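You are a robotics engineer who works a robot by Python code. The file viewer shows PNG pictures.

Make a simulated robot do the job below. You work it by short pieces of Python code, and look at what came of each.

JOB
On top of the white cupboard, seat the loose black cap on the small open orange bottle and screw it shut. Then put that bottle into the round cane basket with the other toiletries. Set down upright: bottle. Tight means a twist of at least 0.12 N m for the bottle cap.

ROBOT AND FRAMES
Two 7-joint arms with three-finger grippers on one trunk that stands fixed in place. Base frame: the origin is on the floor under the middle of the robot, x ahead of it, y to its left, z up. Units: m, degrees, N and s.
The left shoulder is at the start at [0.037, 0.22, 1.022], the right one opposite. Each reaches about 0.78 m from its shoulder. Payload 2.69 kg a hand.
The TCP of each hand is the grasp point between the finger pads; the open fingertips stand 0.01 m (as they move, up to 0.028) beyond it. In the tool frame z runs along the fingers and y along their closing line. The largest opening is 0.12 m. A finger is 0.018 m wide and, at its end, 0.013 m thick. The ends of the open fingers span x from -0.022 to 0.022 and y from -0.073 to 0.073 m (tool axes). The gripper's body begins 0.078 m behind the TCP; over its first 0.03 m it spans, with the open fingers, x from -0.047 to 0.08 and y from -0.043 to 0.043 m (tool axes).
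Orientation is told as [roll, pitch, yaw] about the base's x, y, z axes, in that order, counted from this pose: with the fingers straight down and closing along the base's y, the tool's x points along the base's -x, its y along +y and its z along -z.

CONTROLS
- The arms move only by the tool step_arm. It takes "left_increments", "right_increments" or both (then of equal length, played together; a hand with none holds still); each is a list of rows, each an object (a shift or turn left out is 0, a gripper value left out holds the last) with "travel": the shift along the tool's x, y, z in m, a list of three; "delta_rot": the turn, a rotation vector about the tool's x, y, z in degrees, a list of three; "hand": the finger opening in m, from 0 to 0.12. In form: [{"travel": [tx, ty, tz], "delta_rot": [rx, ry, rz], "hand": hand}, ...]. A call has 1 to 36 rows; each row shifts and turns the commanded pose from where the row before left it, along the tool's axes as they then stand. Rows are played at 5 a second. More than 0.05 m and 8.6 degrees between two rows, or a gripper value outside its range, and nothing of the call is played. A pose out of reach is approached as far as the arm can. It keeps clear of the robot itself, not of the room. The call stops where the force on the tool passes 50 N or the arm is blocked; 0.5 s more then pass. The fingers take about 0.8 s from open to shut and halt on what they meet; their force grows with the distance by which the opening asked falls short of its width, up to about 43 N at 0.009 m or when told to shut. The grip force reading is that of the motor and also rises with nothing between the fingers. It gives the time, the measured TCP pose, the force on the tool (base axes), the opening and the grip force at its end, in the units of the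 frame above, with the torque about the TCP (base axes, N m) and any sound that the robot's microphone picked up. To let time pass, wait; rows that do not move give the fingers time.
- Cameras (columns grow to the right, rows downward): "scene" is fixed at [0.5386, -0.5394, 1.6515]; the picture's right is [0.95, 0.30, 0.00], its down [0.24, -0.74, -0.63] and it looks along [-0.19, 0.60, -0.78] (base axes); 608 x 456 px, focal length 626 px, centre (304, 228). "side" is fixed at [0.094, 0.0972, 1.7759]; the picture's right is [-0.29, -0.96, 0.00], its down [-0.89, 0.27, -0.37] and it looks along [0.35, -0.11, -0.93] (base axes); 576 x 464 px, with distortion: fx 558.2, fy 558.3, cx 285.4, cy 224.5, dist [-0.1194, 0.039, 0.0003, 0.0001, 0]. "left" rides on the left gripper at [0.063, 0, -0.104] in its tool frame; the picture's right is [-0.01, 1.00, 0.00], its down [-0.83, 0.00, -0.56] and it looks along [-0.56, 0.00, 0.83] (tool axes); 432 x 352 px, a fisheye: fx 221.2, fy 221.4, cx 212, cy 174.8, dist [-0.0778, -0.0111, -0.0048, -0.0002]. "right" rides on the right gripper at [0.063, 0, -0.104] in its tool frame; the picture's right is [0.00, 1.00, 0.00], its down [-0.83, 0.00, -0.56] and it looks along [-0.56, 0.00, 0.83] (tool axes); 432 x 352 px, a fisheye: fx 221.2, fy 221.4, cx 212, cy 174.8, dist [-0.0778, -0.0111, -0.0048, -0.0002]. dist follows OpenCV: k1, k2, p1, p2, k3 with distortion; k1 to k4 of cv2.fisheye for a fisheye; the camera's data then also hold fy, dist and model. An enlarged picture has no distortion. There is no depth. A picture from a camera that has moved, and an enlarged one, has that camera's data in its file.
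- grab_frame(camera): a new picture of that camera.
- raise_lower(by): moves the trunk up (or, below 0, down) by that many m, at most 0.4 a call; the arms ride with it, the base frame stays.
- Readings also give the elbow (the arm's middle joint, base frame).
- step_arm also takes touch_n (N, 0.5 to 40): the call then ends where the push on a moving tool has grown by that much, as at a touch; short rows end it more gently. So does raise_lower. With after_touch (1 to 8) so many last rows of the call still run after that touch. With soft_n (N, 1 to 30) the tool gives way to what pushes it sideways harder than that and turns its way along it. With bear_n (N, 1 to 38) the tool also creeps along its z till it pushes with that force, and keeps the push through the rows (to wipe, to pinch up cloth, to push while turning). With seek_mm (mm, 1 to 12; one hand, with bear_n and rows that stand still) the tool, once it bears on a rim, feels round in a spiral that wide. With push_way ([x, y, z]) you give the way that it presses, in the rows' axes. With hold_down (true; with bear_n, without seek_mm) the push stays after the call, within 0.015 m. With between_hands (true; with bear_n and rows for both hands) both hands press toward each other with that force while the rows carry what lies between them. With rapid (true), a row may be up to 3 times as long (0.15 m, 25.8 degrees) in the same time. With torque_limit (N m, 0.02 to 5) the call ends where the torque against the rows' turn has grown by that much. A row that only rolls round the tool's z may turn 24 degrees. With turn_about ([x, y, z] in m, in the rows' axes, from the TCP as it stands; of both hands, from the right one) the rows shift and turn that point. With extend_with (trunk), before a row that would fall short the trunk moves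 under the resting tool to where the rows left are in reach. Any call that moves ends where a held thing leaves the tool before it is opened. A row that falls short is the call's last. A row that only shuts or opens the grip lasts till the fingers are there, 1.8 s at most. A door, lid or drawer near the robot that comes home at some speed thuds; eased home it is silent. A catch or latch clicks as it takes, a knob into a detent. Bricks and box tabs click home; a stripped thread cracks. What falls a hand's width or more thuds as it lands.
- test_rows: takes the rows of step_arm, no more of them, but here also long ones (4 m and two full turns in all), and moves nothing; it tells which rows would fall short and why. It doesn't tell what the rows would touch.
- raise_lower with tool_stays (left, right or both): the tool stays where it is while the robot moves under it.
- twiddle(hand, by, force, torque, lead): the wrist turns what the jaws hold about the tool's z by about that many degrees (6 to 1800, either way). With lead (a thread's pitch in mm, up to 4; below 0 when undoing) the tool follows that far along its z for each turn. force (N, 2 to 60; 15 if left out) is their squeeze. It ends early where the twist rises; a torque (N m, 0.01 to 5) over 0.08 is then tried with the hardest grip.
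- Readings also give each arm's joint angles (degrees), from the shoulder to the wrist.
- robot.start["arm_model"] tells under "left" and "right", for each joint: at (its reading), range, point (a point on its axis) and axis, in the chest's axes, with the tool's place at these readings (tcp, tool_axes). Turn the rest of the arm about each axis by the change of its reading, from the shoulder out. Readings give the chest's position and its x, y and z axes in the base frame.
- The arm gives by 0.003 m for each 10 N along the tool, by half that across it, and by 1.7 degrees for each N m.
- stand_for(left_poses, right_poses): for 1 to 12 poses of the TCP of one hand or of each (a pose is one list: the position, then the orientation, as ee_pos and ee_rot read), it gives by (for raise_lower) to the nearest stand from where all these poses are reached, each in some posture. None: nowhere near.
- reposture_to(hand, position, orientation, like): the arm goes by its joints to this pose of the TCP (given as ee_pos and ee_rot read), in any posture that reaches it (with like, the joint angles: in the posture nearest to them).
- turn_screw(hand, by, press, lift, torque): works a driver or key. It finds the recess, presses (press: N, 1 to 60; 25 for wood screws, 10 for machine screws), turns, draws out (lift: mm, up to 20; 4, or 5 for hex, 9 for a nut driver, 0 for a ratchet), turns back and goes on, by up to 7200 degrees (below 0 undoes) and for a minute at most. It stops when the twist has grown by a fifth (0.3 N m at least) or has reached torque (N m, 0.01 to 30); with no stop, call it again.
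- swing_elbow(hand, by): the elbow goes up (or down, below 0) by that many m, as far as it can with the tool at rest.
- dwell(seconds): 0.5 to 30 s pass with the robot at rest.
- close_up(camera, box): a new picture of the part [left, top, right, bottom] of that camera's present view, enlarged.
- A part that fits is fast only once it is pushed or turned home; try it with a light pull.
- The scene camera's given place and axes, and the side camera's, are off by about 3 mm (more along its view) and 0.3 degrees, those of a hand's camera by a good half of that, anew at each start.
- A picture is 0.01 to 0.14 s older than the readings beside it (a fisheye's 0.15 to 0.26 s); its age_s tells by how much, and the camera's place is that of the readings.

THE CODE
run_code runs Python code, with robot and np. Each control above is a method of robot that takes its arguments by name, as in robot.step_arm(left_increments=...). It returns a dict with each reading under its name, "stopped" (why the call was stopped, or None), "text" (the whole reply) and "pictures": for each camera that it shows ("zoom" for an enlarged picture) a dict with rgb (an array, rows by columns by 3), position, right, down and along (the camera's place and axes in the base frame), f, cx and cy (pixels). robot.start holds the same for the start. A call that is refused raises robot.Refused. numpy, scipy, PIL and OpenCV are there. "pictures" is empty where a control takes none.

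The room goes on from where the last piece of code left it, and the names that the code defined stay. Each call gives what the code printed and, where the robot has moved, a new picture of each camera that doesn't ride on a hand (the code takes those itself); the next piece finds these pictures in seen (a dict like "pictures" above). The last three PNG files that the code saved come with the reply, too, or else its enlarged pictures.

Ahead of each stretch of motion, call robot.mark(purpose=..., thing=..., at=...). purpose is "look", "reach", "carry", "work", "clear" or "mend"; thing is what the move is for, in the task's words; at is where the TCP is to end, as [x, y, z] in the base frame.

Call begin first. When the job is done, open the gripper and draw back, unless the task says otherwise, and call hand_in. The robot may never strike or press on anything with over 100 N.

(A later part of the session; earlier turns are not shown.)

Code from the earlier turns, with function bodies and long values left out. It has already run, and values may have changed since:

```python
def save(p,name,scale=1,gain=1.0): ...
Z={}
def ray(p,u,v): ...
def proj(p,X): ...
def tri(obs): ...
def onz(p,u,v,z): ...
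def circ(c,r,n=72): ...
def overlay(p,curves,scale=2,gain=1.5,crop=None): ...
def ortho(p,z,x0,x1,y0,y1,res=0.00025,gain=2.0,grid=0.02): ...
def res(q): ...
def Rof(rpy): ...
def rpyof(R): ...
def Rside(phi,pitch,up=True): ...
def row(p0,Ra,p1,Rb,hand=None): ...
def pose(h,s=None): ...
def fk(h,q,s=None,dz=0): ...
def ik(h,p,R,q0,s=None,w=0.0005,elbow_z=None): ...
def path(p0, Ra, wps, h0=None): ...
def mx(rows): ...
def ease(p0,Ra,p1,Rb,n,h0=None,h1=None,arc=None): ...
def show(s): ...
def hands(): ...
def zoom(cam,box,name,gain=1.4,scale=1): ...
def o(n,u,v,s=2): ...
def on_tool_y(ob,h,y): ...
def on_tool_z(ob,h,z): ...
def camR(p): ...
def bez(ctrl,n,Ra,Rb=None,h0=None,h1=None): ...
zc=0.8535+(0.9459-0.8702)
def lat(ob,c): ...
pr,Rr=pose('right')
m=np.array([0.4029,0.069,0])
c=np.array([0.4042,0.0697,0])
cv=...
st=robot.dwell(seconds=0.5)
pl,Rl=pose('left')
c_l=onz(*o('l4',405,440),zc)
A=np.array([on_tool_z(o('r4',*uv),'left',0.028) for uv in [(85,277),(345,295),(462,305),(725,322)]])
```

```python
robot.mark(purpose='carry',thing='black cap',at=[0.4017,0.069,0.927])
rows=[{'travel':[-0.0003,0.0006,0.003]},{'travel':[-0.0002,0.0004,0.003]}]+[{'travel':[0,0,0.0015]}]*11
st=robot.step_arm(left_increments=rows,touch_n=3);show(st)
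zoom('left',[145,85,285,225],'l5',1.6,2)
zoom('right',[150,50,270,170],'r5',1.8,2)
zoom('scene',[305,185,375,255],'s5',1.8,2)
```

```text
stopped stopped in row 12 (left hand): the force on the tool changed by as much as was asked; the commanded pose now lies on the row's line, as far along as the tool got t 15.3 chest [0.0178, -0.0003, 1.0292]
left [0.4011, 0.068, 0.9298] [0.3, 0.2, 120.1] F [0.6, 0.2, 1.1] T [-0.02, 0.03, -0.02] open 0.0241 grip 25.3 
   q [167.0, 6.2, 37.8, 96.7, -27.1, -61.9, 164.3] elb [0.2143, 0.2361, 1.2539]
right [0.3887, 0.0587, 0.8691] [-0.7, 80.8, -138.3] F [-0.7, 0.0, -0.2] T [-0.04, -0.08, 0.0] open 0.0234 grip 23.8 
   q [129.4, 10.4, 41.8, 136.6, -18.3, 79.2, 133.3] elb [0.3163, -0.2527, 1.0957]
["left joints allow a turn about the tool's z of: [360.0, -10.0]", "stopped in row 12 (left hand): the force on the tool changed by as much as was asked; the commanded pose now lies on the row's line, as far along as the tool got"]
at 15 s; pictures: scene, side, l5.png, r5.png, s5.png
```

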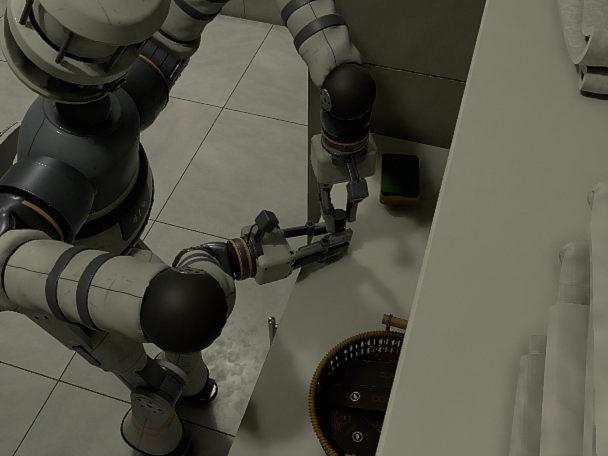

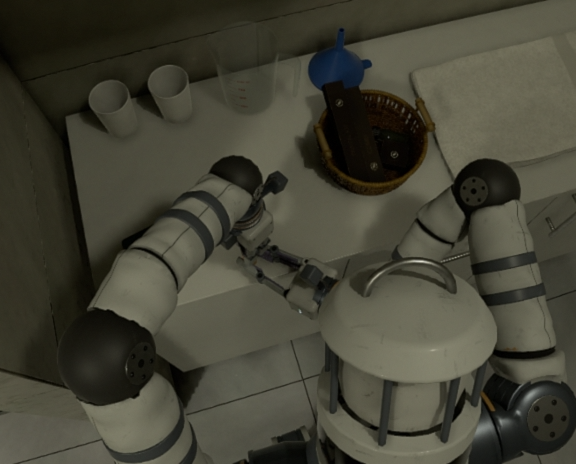

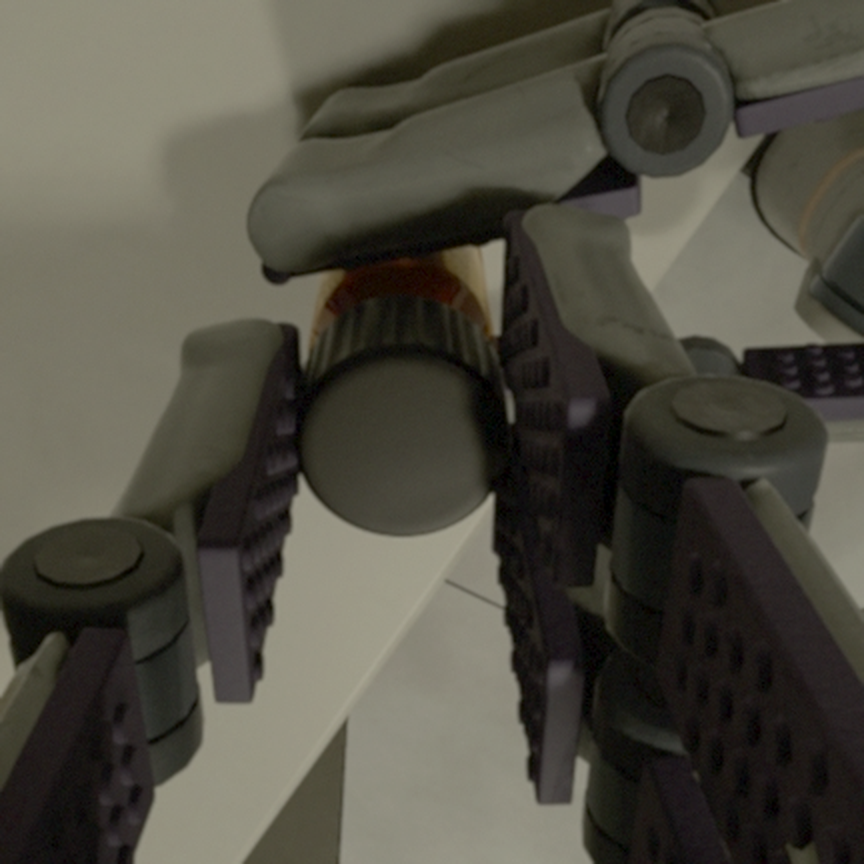

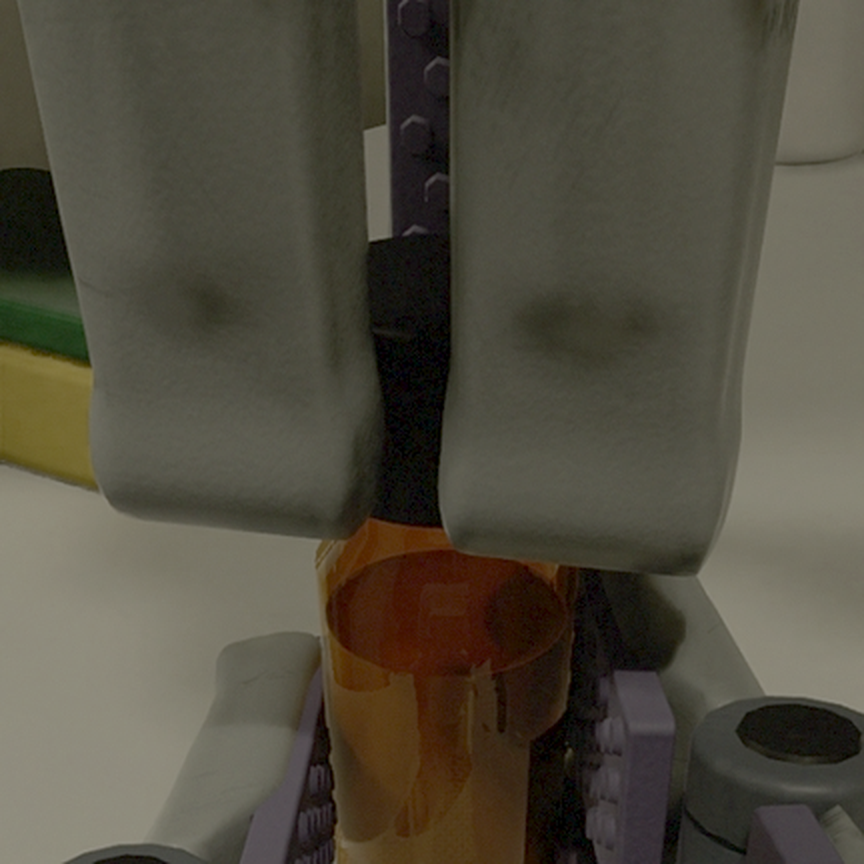

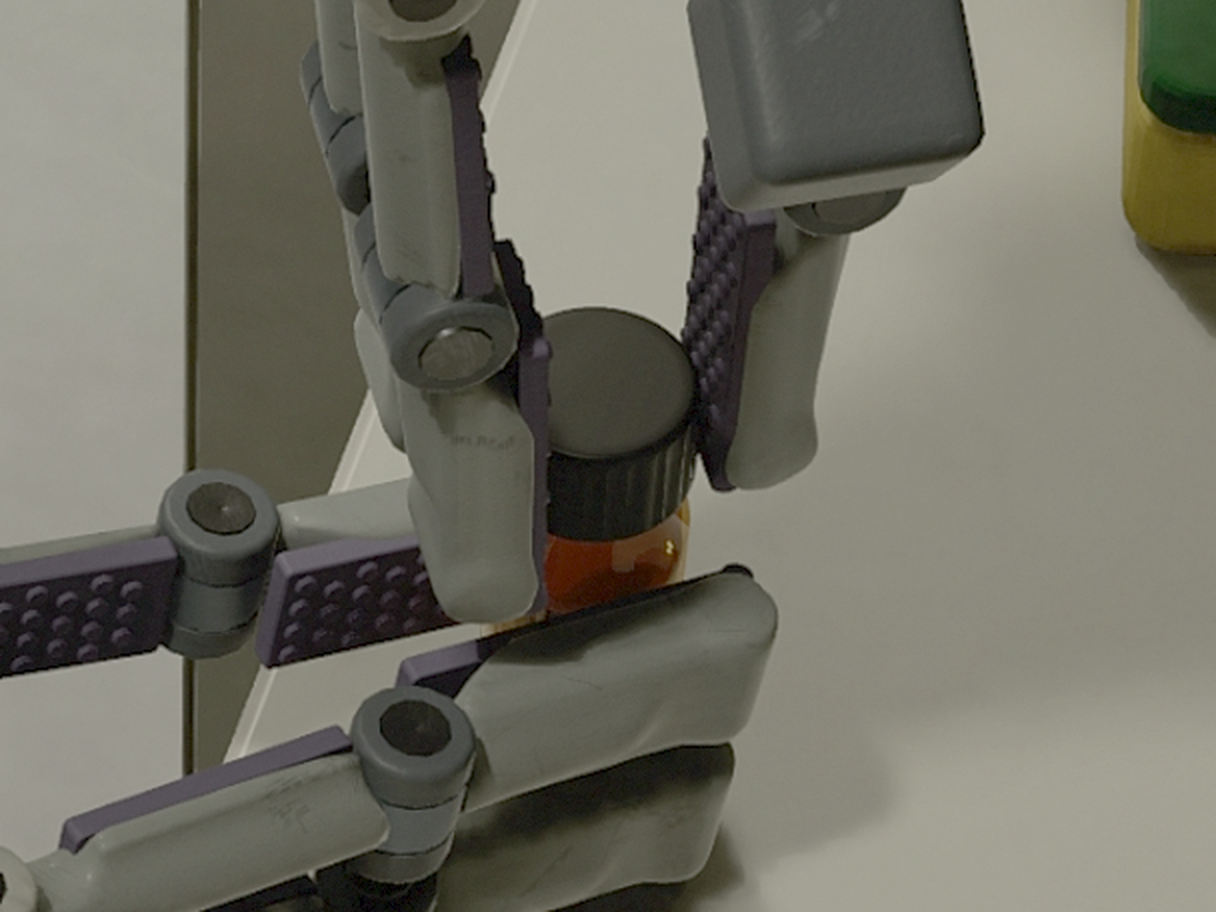

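```python
robot.mark(purpose='work',thing='black cap',at=[0.4015,0.0685,0.927])
st=robot.step_arm(left_increments=[{'delta_rot':[0,0,12]}]*18,bear_n=4,torque_limit=0.13);show(st)
zoom('left',[145,85,285,225],'l6',1.6,2)
zoom('right',[140,70,290,220],'r6',1.8,2)
```

```text
stopped None t 19.4 chest [0.0177, -0.0004, 1.0292]
left [0.4016, 0.0696, 0.9283] [-0.2, 0.2, -96.0] F [-0.9, 1.9, 2.4] T [0.09, 0.03, 0.02] open 0.0241 grip 25.8 
   q [145.1, 21.9, 69.0, 96.8, -58.2, -81.3, -29.8] elb [0.271, 0.3044, 1.1762]
right [0.389, 0.0581, 0.869] [-1.3, 80.8, -139.0] F [1.8, -3.1, 0.7] T [0.04, 0.01, -0.02] open 0.0234 grip 24.4 
   q [129.3, 10.4, 41.8, 136.7, -18.2, 79.3, 133.3] elb [0.3163, -0.2527, 1.0957]
["left joints allow a turn about the tool's z of: [150.0, -230.0]"]
at 19 s; pictures: scene, side, l6.png, r6.png
```

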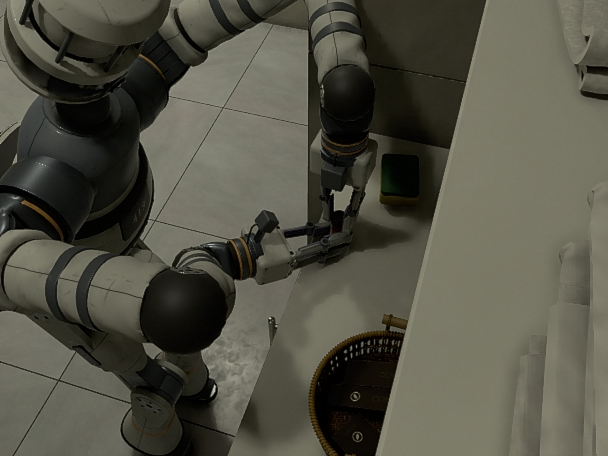

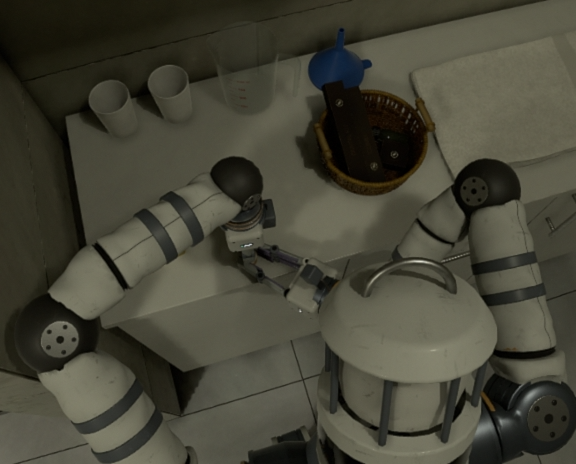

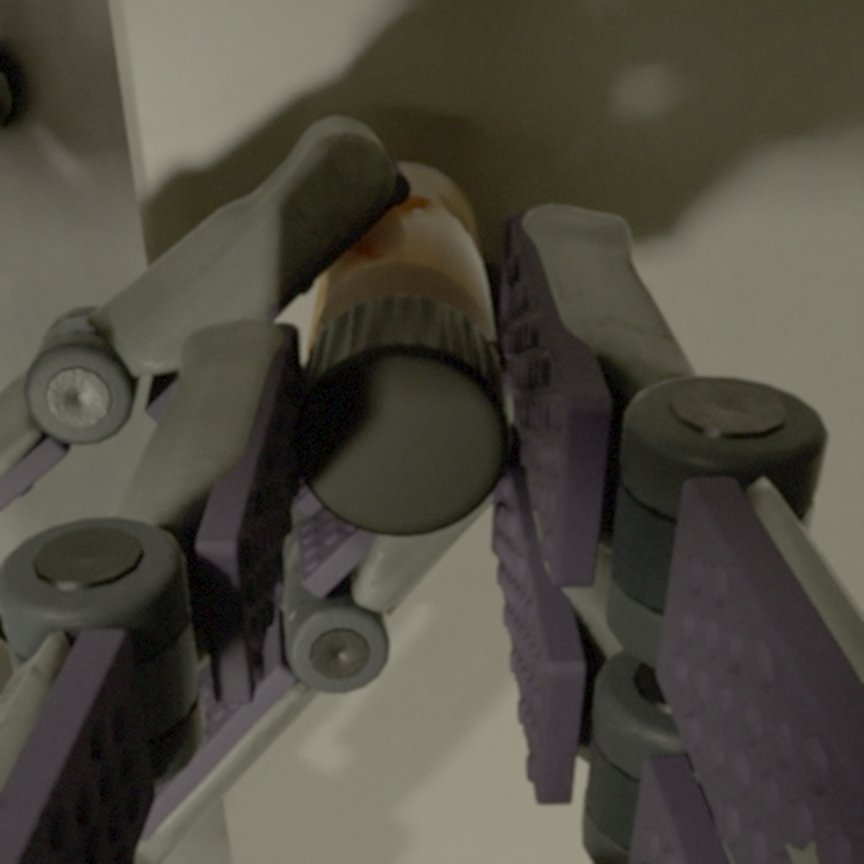

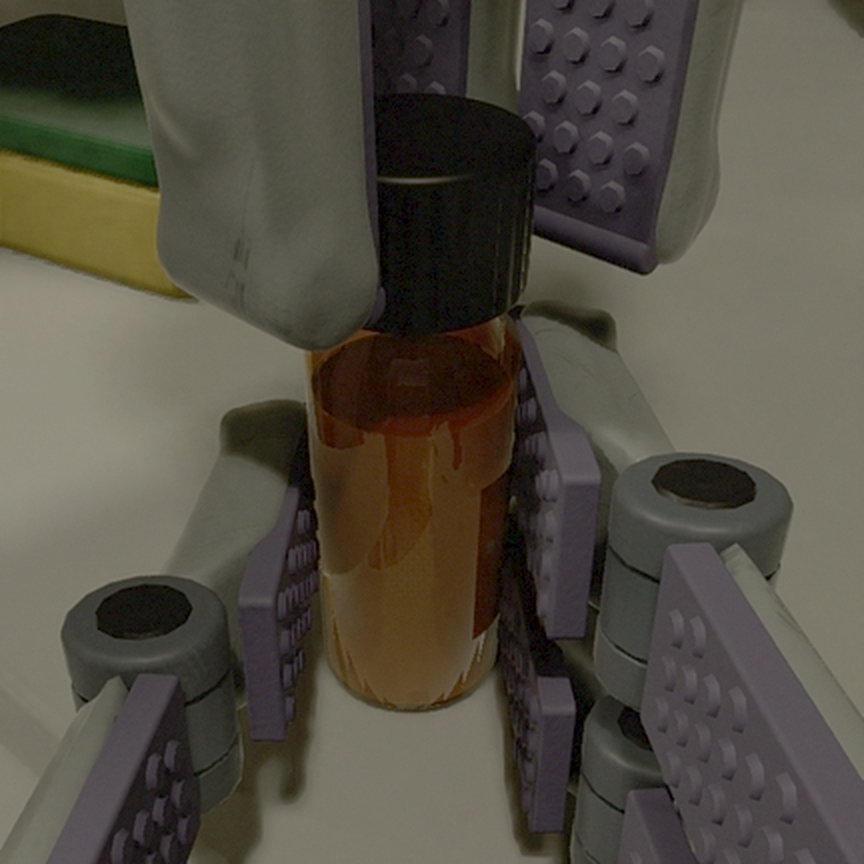

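```python
st=robot.step_arm(left_increments=[{'delta_rot':[0,0,6]}]*23,bear_n=4,torque_limit=0.14);show(st)
zoom('left',[145,85,285,225],'l7',1.6,2)
zoom('right',[140,70,290,220],'r7',1.8,2)
```

```text
stopped stopped in row 23 (left hand): the torque grew by the amount asked; the commanded pose is now the measured one t 24.7 chest [0.0179, -0.0004, 1.0292]
left [0.4014, 0.0687, 0.9255] [0.2, 0.2, 131.0] F [-0.3, -0.3, 1.1] T [-0.01, 0.01, -0.09] open 0.0241 grip 25.6 
   q [135.8, 24.4, 81.0, 97.2, -66.4, -89.0, -158.3] elb [0.288, 0.3148, 1.1384]
right [0.3885, 0.0588, 0.8691] [0.1, 80.7, -137.7] F [-1.3, 0.9, 0.3] T [-0.04, -0.05, 0.1] open 0.0234 grip 23.4 
   q [129.4, 10.3, 41.9, 136.7, -18.2, 79.3, 133.1] elb [0.3163, -0.2527, 1.0957]
["left joints allow a turn about the tool's z of: [10.0, -360.0]", 'stopped in row 23 (left hand): the torque grew by the amount asked; the commanded pose is now the measured one']
at 25 s; pictures: scene, side, l7.png, r7.png
```

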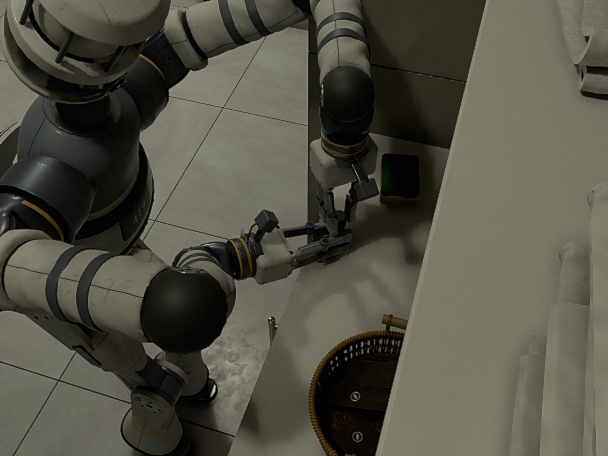

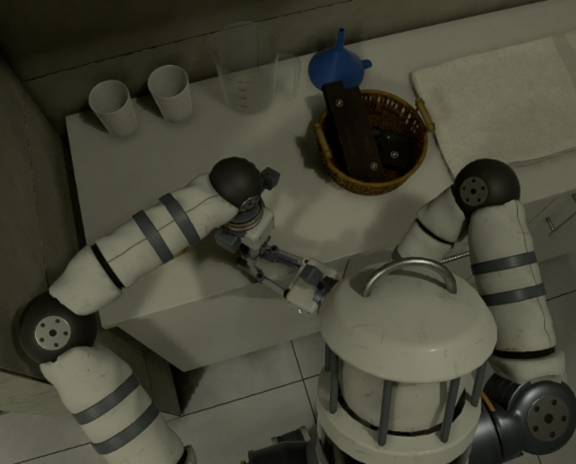

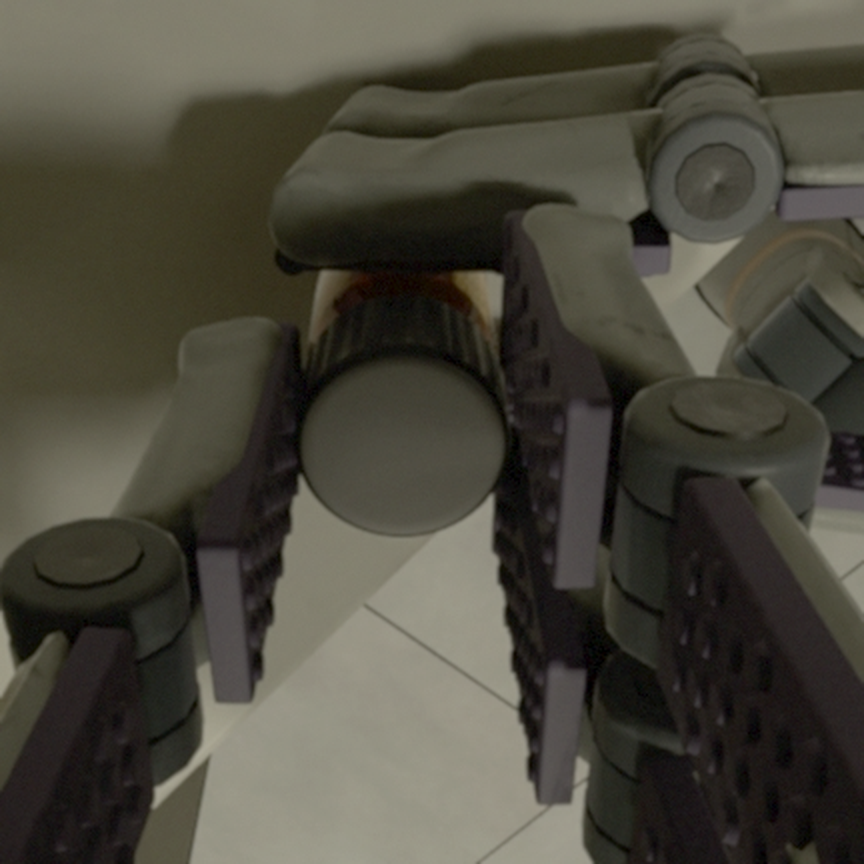

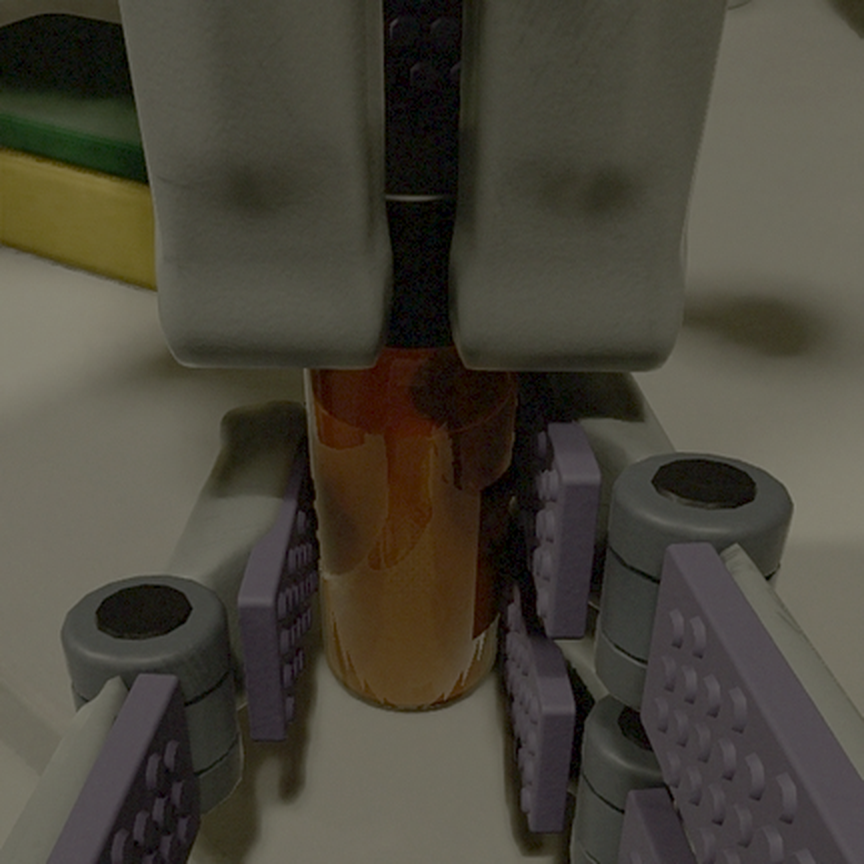

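```python
for k in range(4):
    st=robot.step_arm(left_increments=[{'delta_rot':[0,0,2.5]},{},{},{}])
    print(st['left_ee_rot'],st['left_torque'],st['right_torque'],st['left_ft_force'],st['left_joint angles'][6],st['stopped'])
    if (st['left_torque'][2]-st['right_torque'][2])/2>0.165: break
show(st)
zoom('left',[145,85,285,225],'l8',1.6,2)
zoom('right',[140,70,290,220],'r8',1.8,2)
```

```text
[0.2, 0.1, 128.8] [-0.02, -0.02, 0.16] [0.03, -0.02, -0.16] [-0.2, 0.1, -0.4] -160.4 None
[0.4, 0.3, 126.1] [-0.06, 0.0, 0.21] [-0.08, -0.06, -0.17] [-0.9, -1.9, -0.9] -163.1 None
stopped None t 26.5 chest [0.0179, -0.0003, 1.0292]
left [0.4016, 0.0689, 0.9256] [0.4, 0.3, 126.1] F [-0.9, -1.9, -0.9] T [-0.06, 0.0, 0.21] open 0.0241 grip 25.3 
   q [135.5, 24.6, 81.4, 97.1, -66.6, -89.2, -163.1] elb [0.2868, 0.3167, 1.1379]
right [0.3886, 0.0591, 0.8692] [0.5, 80.7, -137.7] F [0.6, 1.6, 1.5] T [-0.08, -0.06, -0.17] open 0.0234 grip 24.2 
   q [129.2, 10.0, 42.2, 136.7, -17.5, 80.0, 132.9] elb [0.3182, -0.2537, 1.0953]
["left joints allow a turn about the tool's z of: [10.0, -360.0]"]
at 27 s; pictures: scene, side, l8.png, r8.png
```

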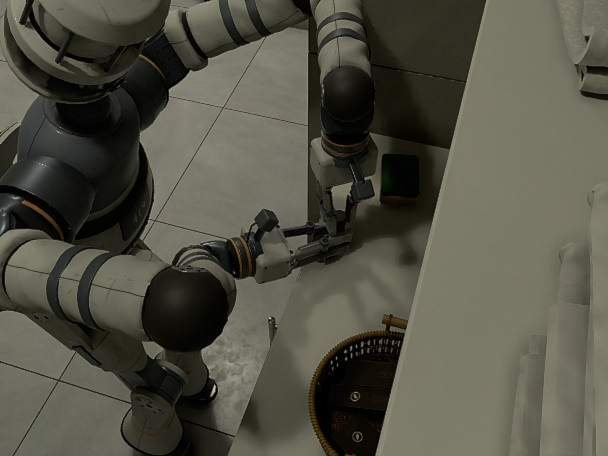

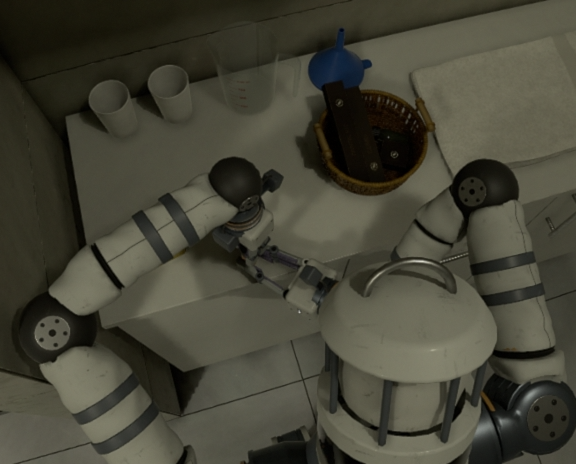

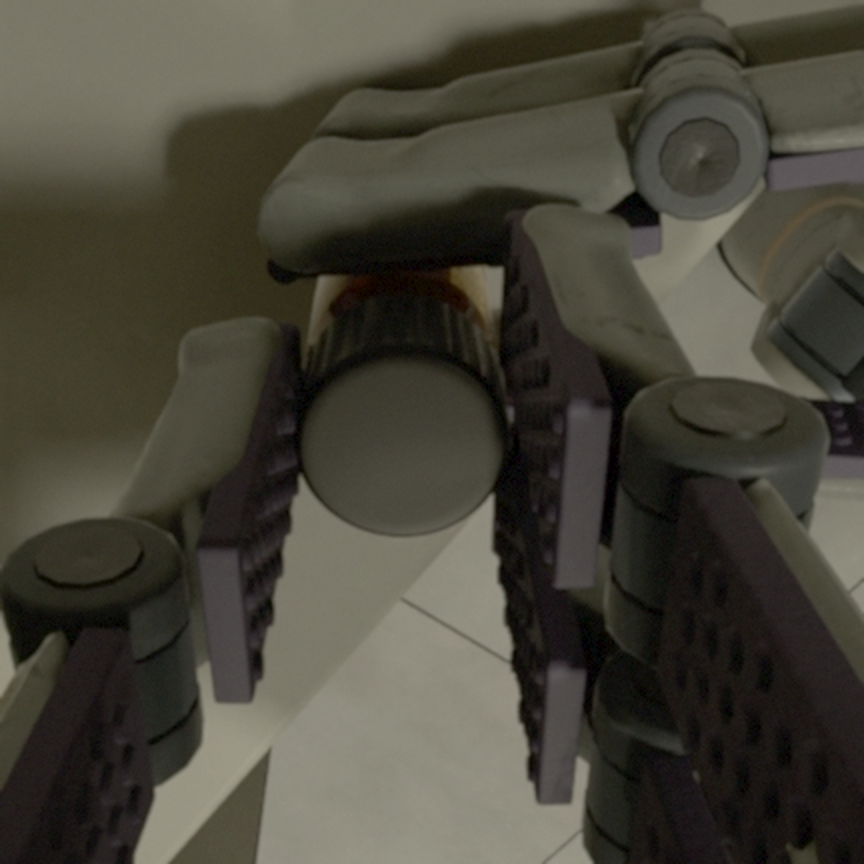

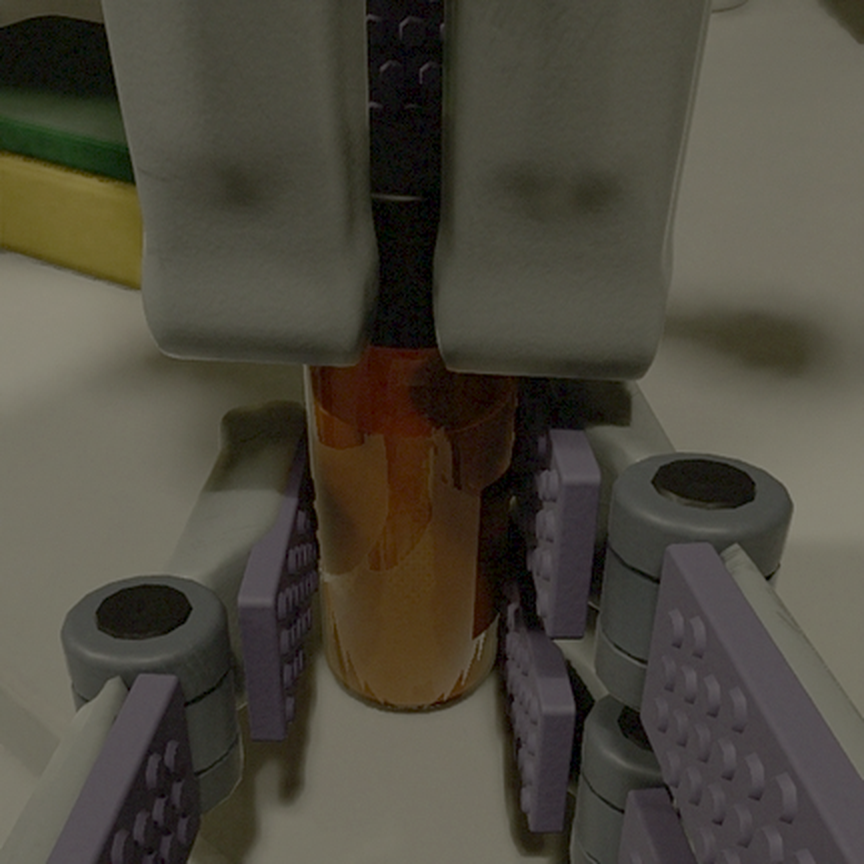

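```python
for nm,ob in [('comb far right',[o('b1',411,50),o('z5',461,680)]),('dental far right',[o('b1',284,7),o('z5',538,731)]),
  ('soap far left',[o('b1',598,461),o('z5',393,395)]),('soap near right',[o('b1',765,673),o('z5',318,238),(Z['z4'],220,400)]),('soap far right',[o('b1',797,497),o('z5',270,340)]),
  ('handleR near',[o('b1',970,380),o('z5',142,428)]),('handleR far',[o('b1',868,160),o('z5',180,568)]),('handleL near',[o('b1',177,598),o('z5',746,428)]),('handleL far',[o('b1',90,362),o('z5',740,570)])]:
    print(nm,tri(ob))
def cyl(a,b,r,n=4):
    a=np.array(a);b=np.array(b);d=(b-a)/np.linalg.norm(b-a);u=np.cross(d,[0,0,1.]);u/=np.linalg.norm(u);v=np.cross(d,u);t=np.linspace(0,2*np.pi,40)
    return [a+(b-a)*s+r*(np.outer(np.cos(t),u)+np.outer(np.sin(t),v)) for s in (0,0.2,0.6,1)]
Ga=np.array([0.5705,-0.2125,0.855]);Gb=np.array([0.536,-0.2735,0.855])
BC=np.array([0.5436,-0.2011,0])
T=np.array([0.5905,-0.2385,0])
cv=cyl(Ga,Gb,0.0121)+[circ(BC+[0,0,0.843],0.08),circ(BC+[0,0,0.905],0.0972),circ(T+[0,0,0.843],0.0121)]
overlay(Z['b1'],cv,3,2.0,crop=(170,20,510,420)).save('a.png')
overlay(Z['z5'],cv,4,2.0,crop=(60,80,290,340)).save('b.png')
overlay(Z['z4'],cv,2,2.0,crop=(130,60,460,456)).save('c.png')
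```

```text
comb far right (array([ 0.6387, -0.2063,  0.9285]), [np.float64(0.8), np.float64(0.8)])
dental far right (array([ 0.6498, -0.1765,  0.9428]), [np.float64(0.6), np.float64(0.6)])
soap far left (array([ 0.5493, -0.2318,  0.8688]), [np.float64(0.3), np.float64(0.3)])
soap near right (array([ 0.4836, -0.2512,  0.8657]), [np.float64(0.4), np.float64(0.5), np.float64(0.1)])
soap far right (array([ 0.527 , -0.2759,  0.8655]), [np.float64(0.9), np.float64(0.9)])
handleR near (array([ 0.509 , -0.2946,  0.9401]), [np.float64(0.9), np.float64(0.9)])
handleR far (array([ 0.5742, -0.297 ,  0.9351]), [np.float64(0.7), np.float64(0.7)])
handleL near (array([ 0.5095, -0.1041,  0.9377]), [np.float64(0.4), np.float64(0.4)])
handleL far (array([ 0.5738, -0.1039,  0.936 ]), [np.float64(0.6), np.float64(0.6)])
at 27 s; pictures: a.png, b.png, c.png
```

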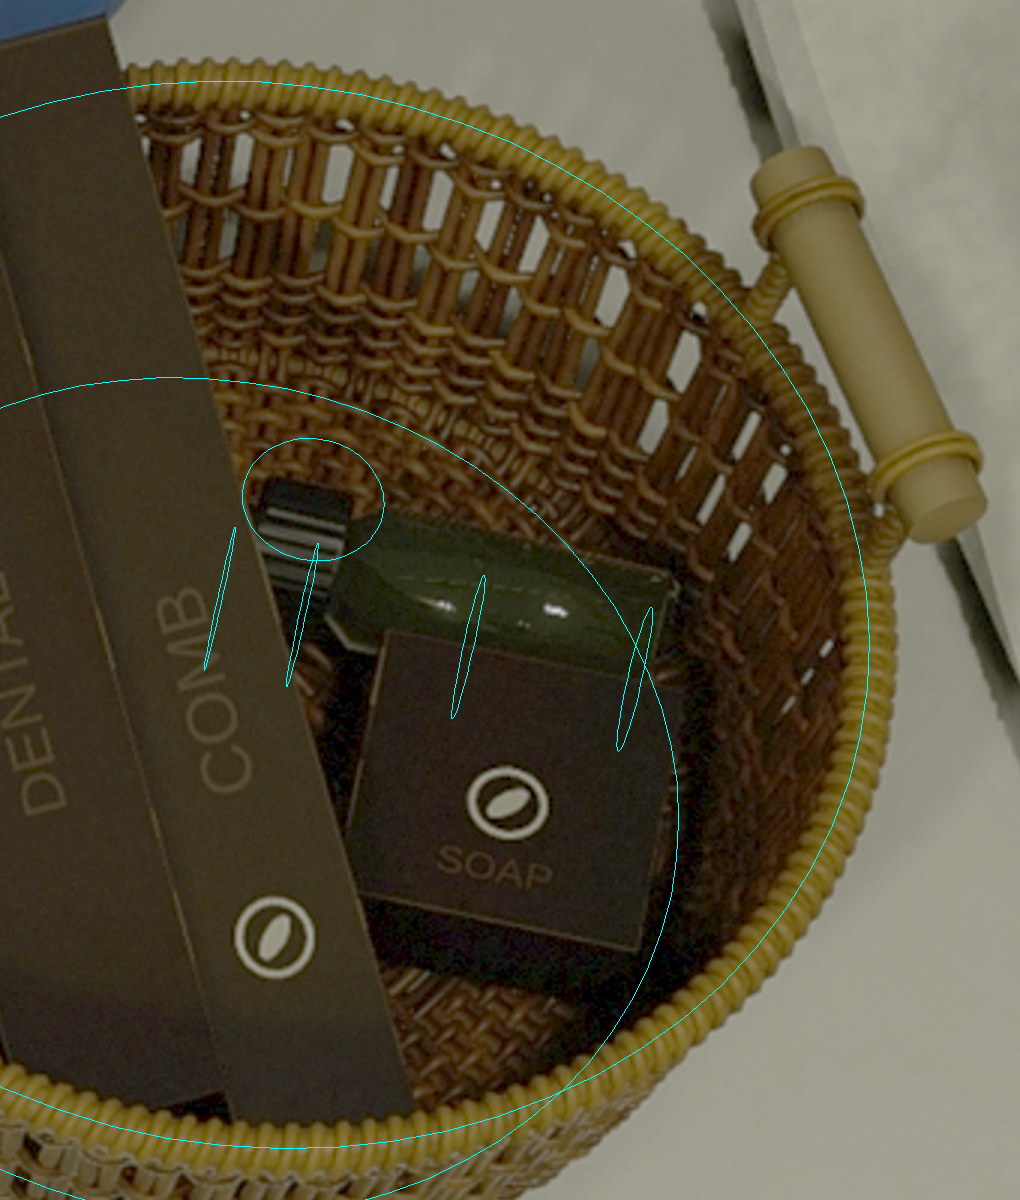

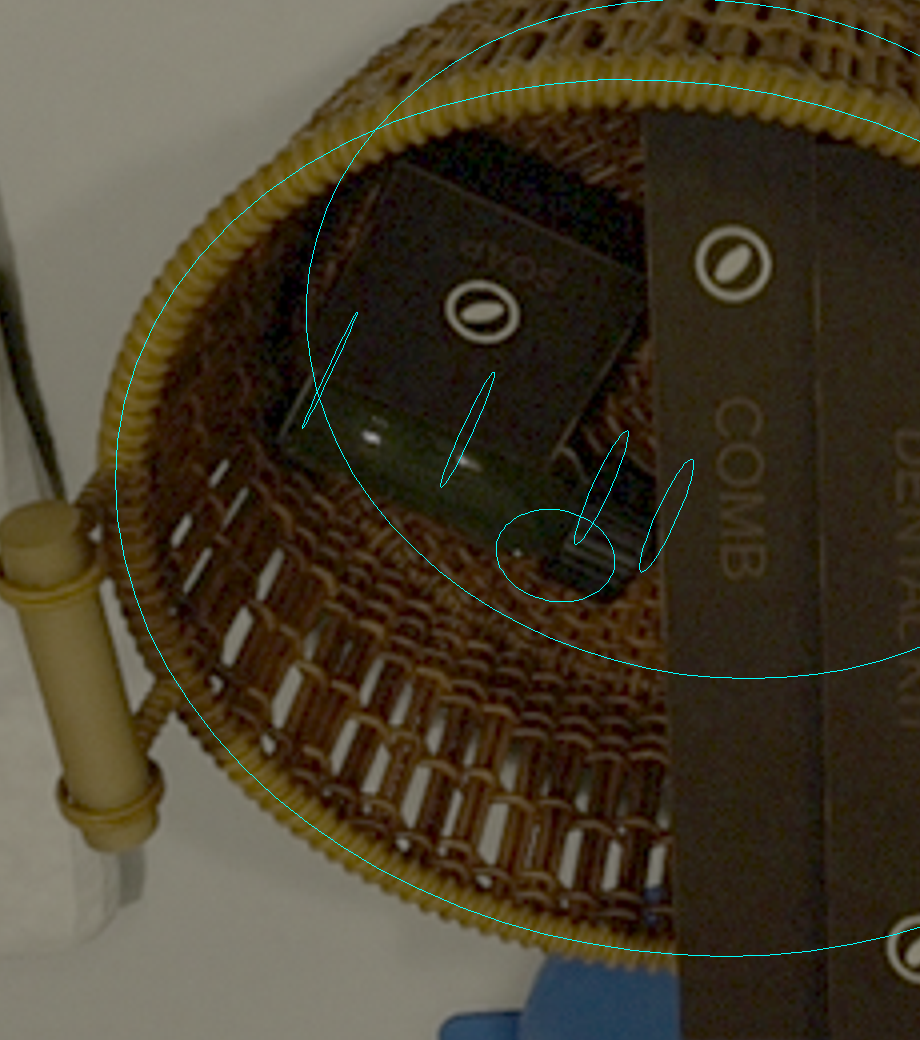

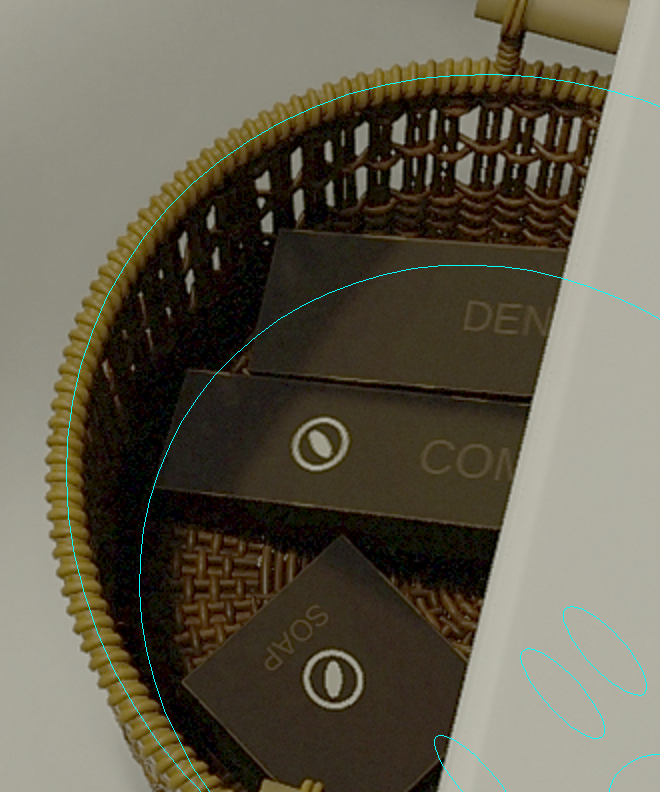

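```python
pl,Rl=pose('left');pr,Rr=pose('right')
BT=np.array([0.4014,0.0689,0.909])
def Rtop(a):
    a=np.radians(a);x=np.array([np.cos(a),np.sin(a),0]);z=np.array([0,0,-1.]);return np.stack([x,np.cross(z,x),z],1)
pLout=np.array([0.495,0.175,0.995])
Lr,lp,_=bez([pl,pl+[0,0,0.07],pLout+[-0.05,-0.06,0],pLout],12,Rl,Rof([0,0,126+70]))
Lr=[{'hand':0.05}]+Lr
print(mx(Lr),lp)
RT=Rtop(40); pT=np.array([BT[0],BT[1],0.923])
Rr_,rp,rR=bez([pr,pr+[0.002,0.002,0.03],pT+[-0.004,-0.004,0.002],pT],13,Rr,RT)
Rr_=[{'hand':0.05}]+Rr_
print(mx(Rr_))
print(robot.test_rows(left_increments=Lr)['text'])
print(robot.test_rows(left_increments=Lr+[{}]*len(Rr_),right_increments=[{}]*len(Lr)+Rr_)['text'])
more=[row(pT,RT,pT+[0,0,0.1],RT),row(pT+[0,0,0.1],RT,[0.483,-0.222,1.02],Rtop(33)),{'travel':[0,0,0.095]}]
print(robot.test_rows(left_increments=Lr+[{}]*(len(Rr_)+3),right_increments=[{}]*len(Lr)+Rr_+more)['text'])
```

```text
(13, np.float64(0.0187), np.float64(7.1)) [[0.4016 0.0689 0.9256]
 [0.402  0.0693 0.9365]
 [0.4036 0.071  0.9487]
 [0.4069 0.0746 0.9607]
 [0.4123 0.0805 0.9715]
 [0.4199 0.0888 0.9802]
 [0.4295 0.0995 0.9865]
 [0.4407 0.1119 0.9908]
 [0.4528 0.1256 0.9932]
 [0.465  0.1397 0.9944]
 [0.4766 0.1532 0.9949]
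 [0.4869 0.1653 0.995 ]
 [0.495  0.175  0.995 ]]
(14, np.float64(0.0068), np.float64(7.6))
every row is in reach
every row is in reach
every row is in reach
at 27 s; pictures: scene, side
```

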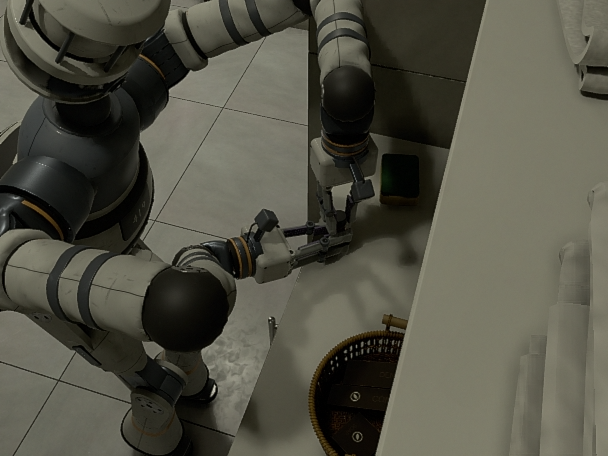

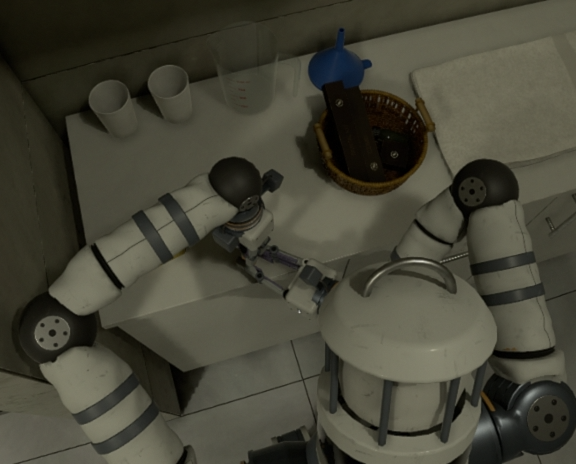

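```python
pLout=np.array([0.505,0.162,0.985])
Lr,lp,_=bez([pl,pl+[0,0,0.07],pLout+[-0.055,-0.055,0],pLout],11,Rl,Rof([0,0,126+65]))
Lr=[{'hand':0.05}]+Lr
t=robot.test_rows(left_increments=Lr+[{}]*(len(Rr_)+3),right_increments=[{}]*len(Lr)+Rr_+more)['text'];print(t)
if t.startswith('every'):
    robot.mark(purpose='clear',thing='black cap',at=pLout.tolist())
    st=robot.step_arm(left_increments=Lr);show(st)
    zoom('right',[140,70,290,220],'r9',1.8,2)
    zoom('scene',[305,185,375,255],'s9',1.8,2)
    zoom('side',[335,140,405,200],'b2',2.2,2)
```

```text
every row is in reach
stopped None t 29.9 chest [0.0182, -0.0003, 1.0283]
left [0.5038, 0.1624, 0.984] [0.1, 0.0, -169.1] F [0.3, 0.5, 1.4] T [-0.01, 0.0, 0.0] open 0.0501 grip 0.0 
   q [140.7, 22.7, 72.1, 64.1, -62.5, -97.7, -130.3] elb [0.2821, 0.3101, 1.1552]
right [0.3885, 0.0589, 0.8691] [0.0, 80.7, -138.0] F [-0.4, -0.1, 0.4] T [0.0, 0.01, 0.02] open 0.0234 grip 24.1 
   q [129.6, 10.3, 42.1, 136.8, -17.8, 79.6, 133.0] elb [0.316, -0.2516, 1.0971]
["left joints allow a turn about the tool's z of: [40.0, -350.0]"]
at 30 s; pictures: scene, side, r9.png, s9.png, b2.png
```

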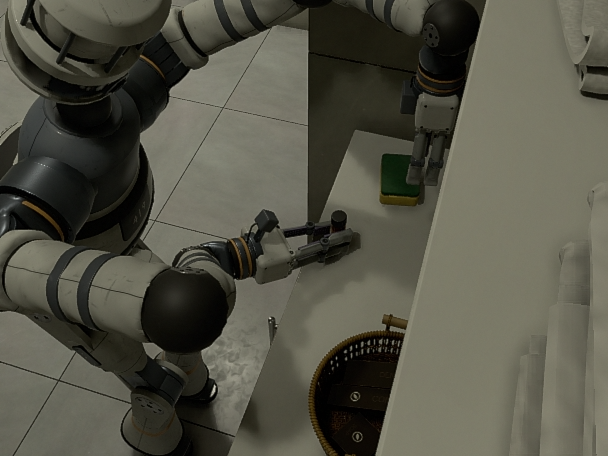

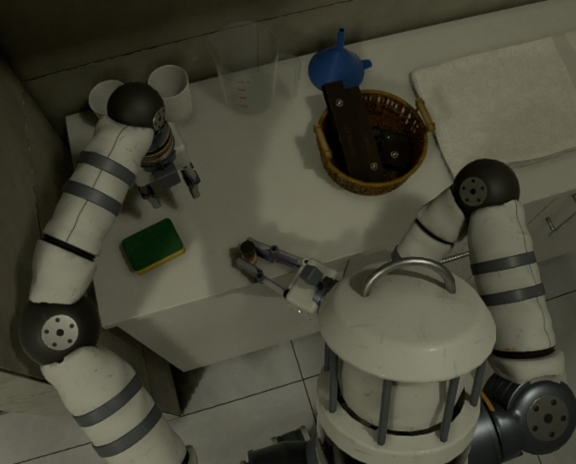

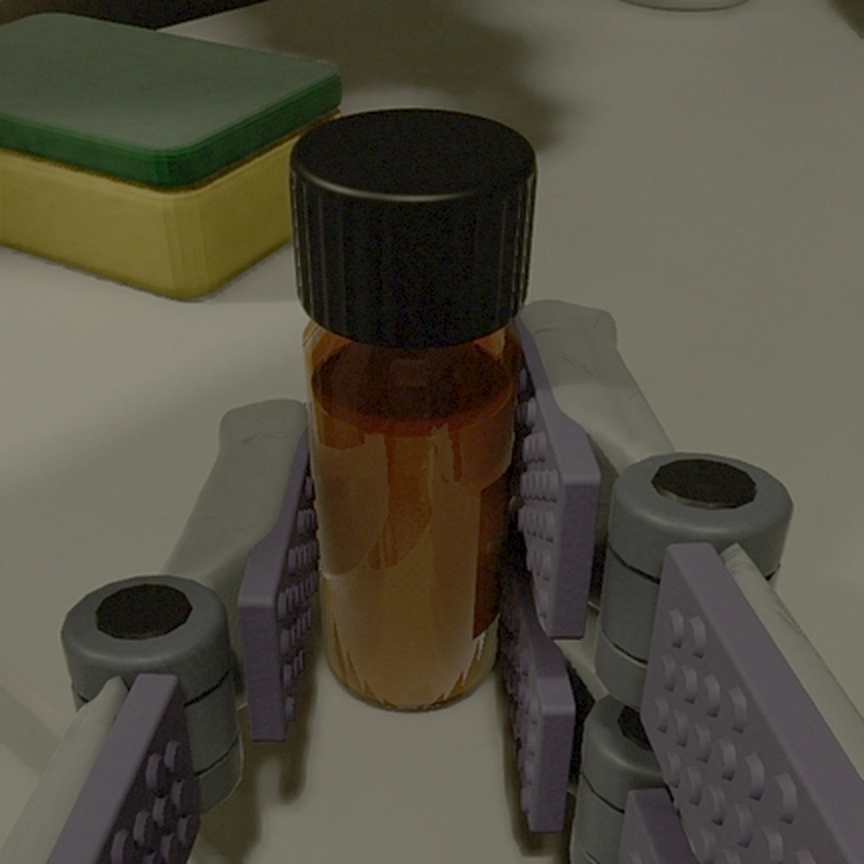

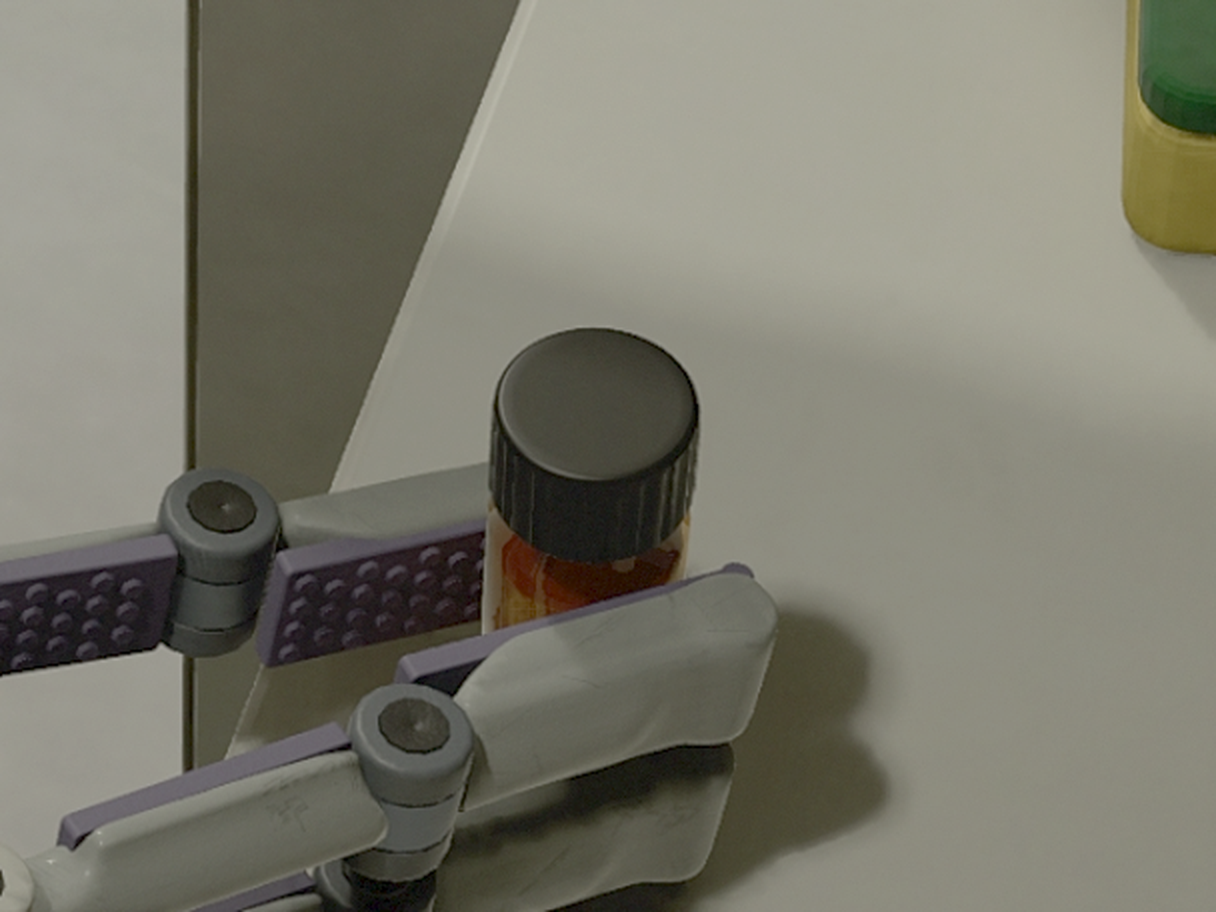

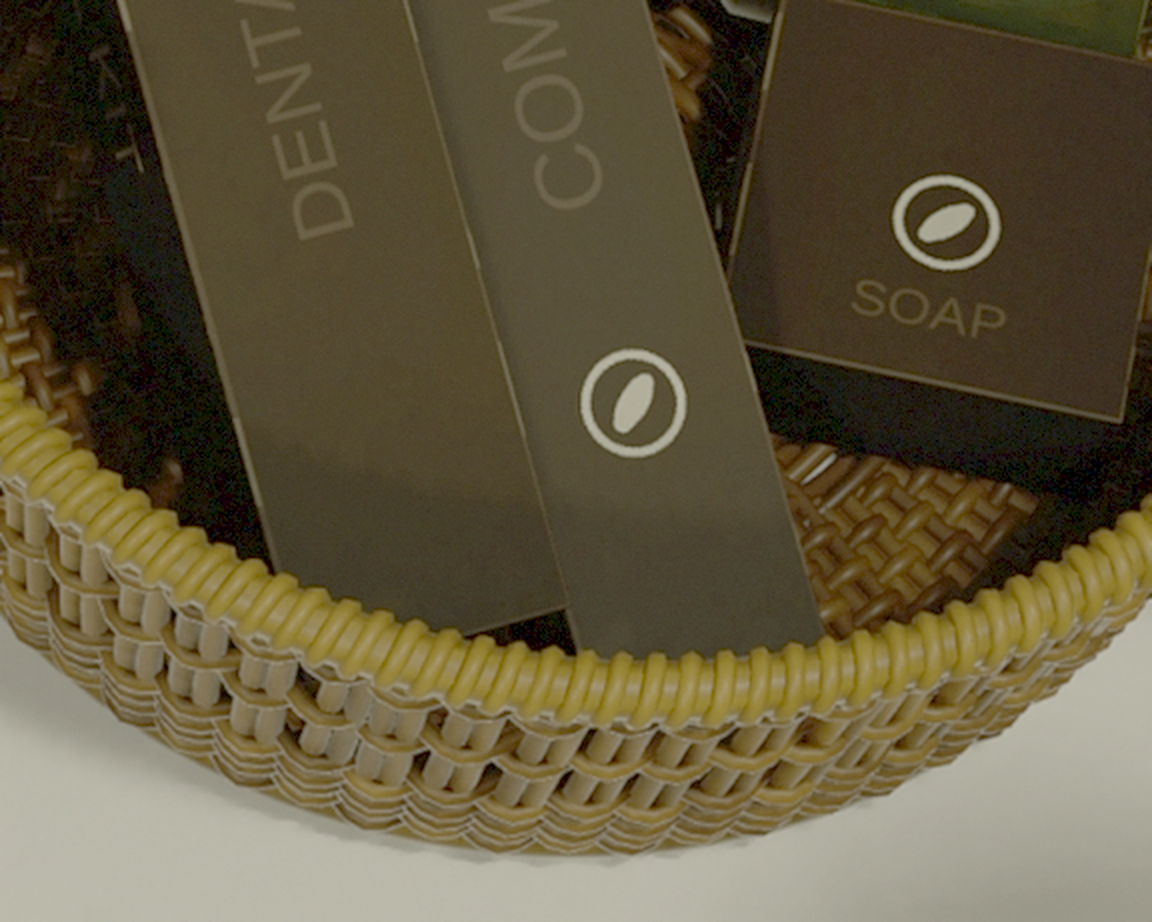

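```python
pr,Rr=pose('right')
print(tri([o('r9',413,152),o('s9',596,404)]))
RT=Rtop(38); pT=np.array([0.4016,0.069,0.9245])
Rr_,rp,rR=bez([pr,pr+[0.002,0.002,0.03],pT+[-0.004,-0.004,0.002],pT],13,Rr,RT,0.05,0.042)
Rr_=[{'hand':0.05}]+Rr_+[{}]
t=robot.test_rows(right_increments=Rr_)['text'];print(t)
if t.startswith('every'):
    robot.mark(purpose='reach',thing='orange bottle',at=pT.tolist())
    st=robot.step_arm(right_increments=Rr_);show(st)
    zoom('right',[145,85,285,225],'r10',1.8,2)
    zoom('scene',[305,185,375,255],'s10',1.8,2)
```

```text
(array([0.4023, 0.0705, 0.9079]), [np.float64(0.8), np.float64(0.8)])
every row is in reach
stopped None t 33.6 chest [0.0176, 0.0004, 1.0296]
left [0.5042, 0.1622, 0.984] [0.1, 0.1, -169.2] F [-0.6, -0.1, 0.6] T [0.0, 0.0, 0.03] open 0.0501 grip 0.0 
   q [140.3, 22.7, 71.9, 64.1, -62.7, -97.4, -130.4] elb [0.2816, 0.3067, 1.1584]
right [0.4018, 0.0681, 0.9232] [-0.2, 0.0, -142.2] F [0.6, 0.3, -0.9] T [-0.02, 0.01, -0.02] open 0.0437 grip 0.0 
   q [147.3, -6.0, 63.2, 74.0, 136.0, 76.6, 27.1] elb [0.2732, -0.1664, 1.1858]
["right joints allow a turn about the tool's z of: [160.0, -210.0]"]
at 34 s; pictures: scene, side, r10.png, s10.png
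```

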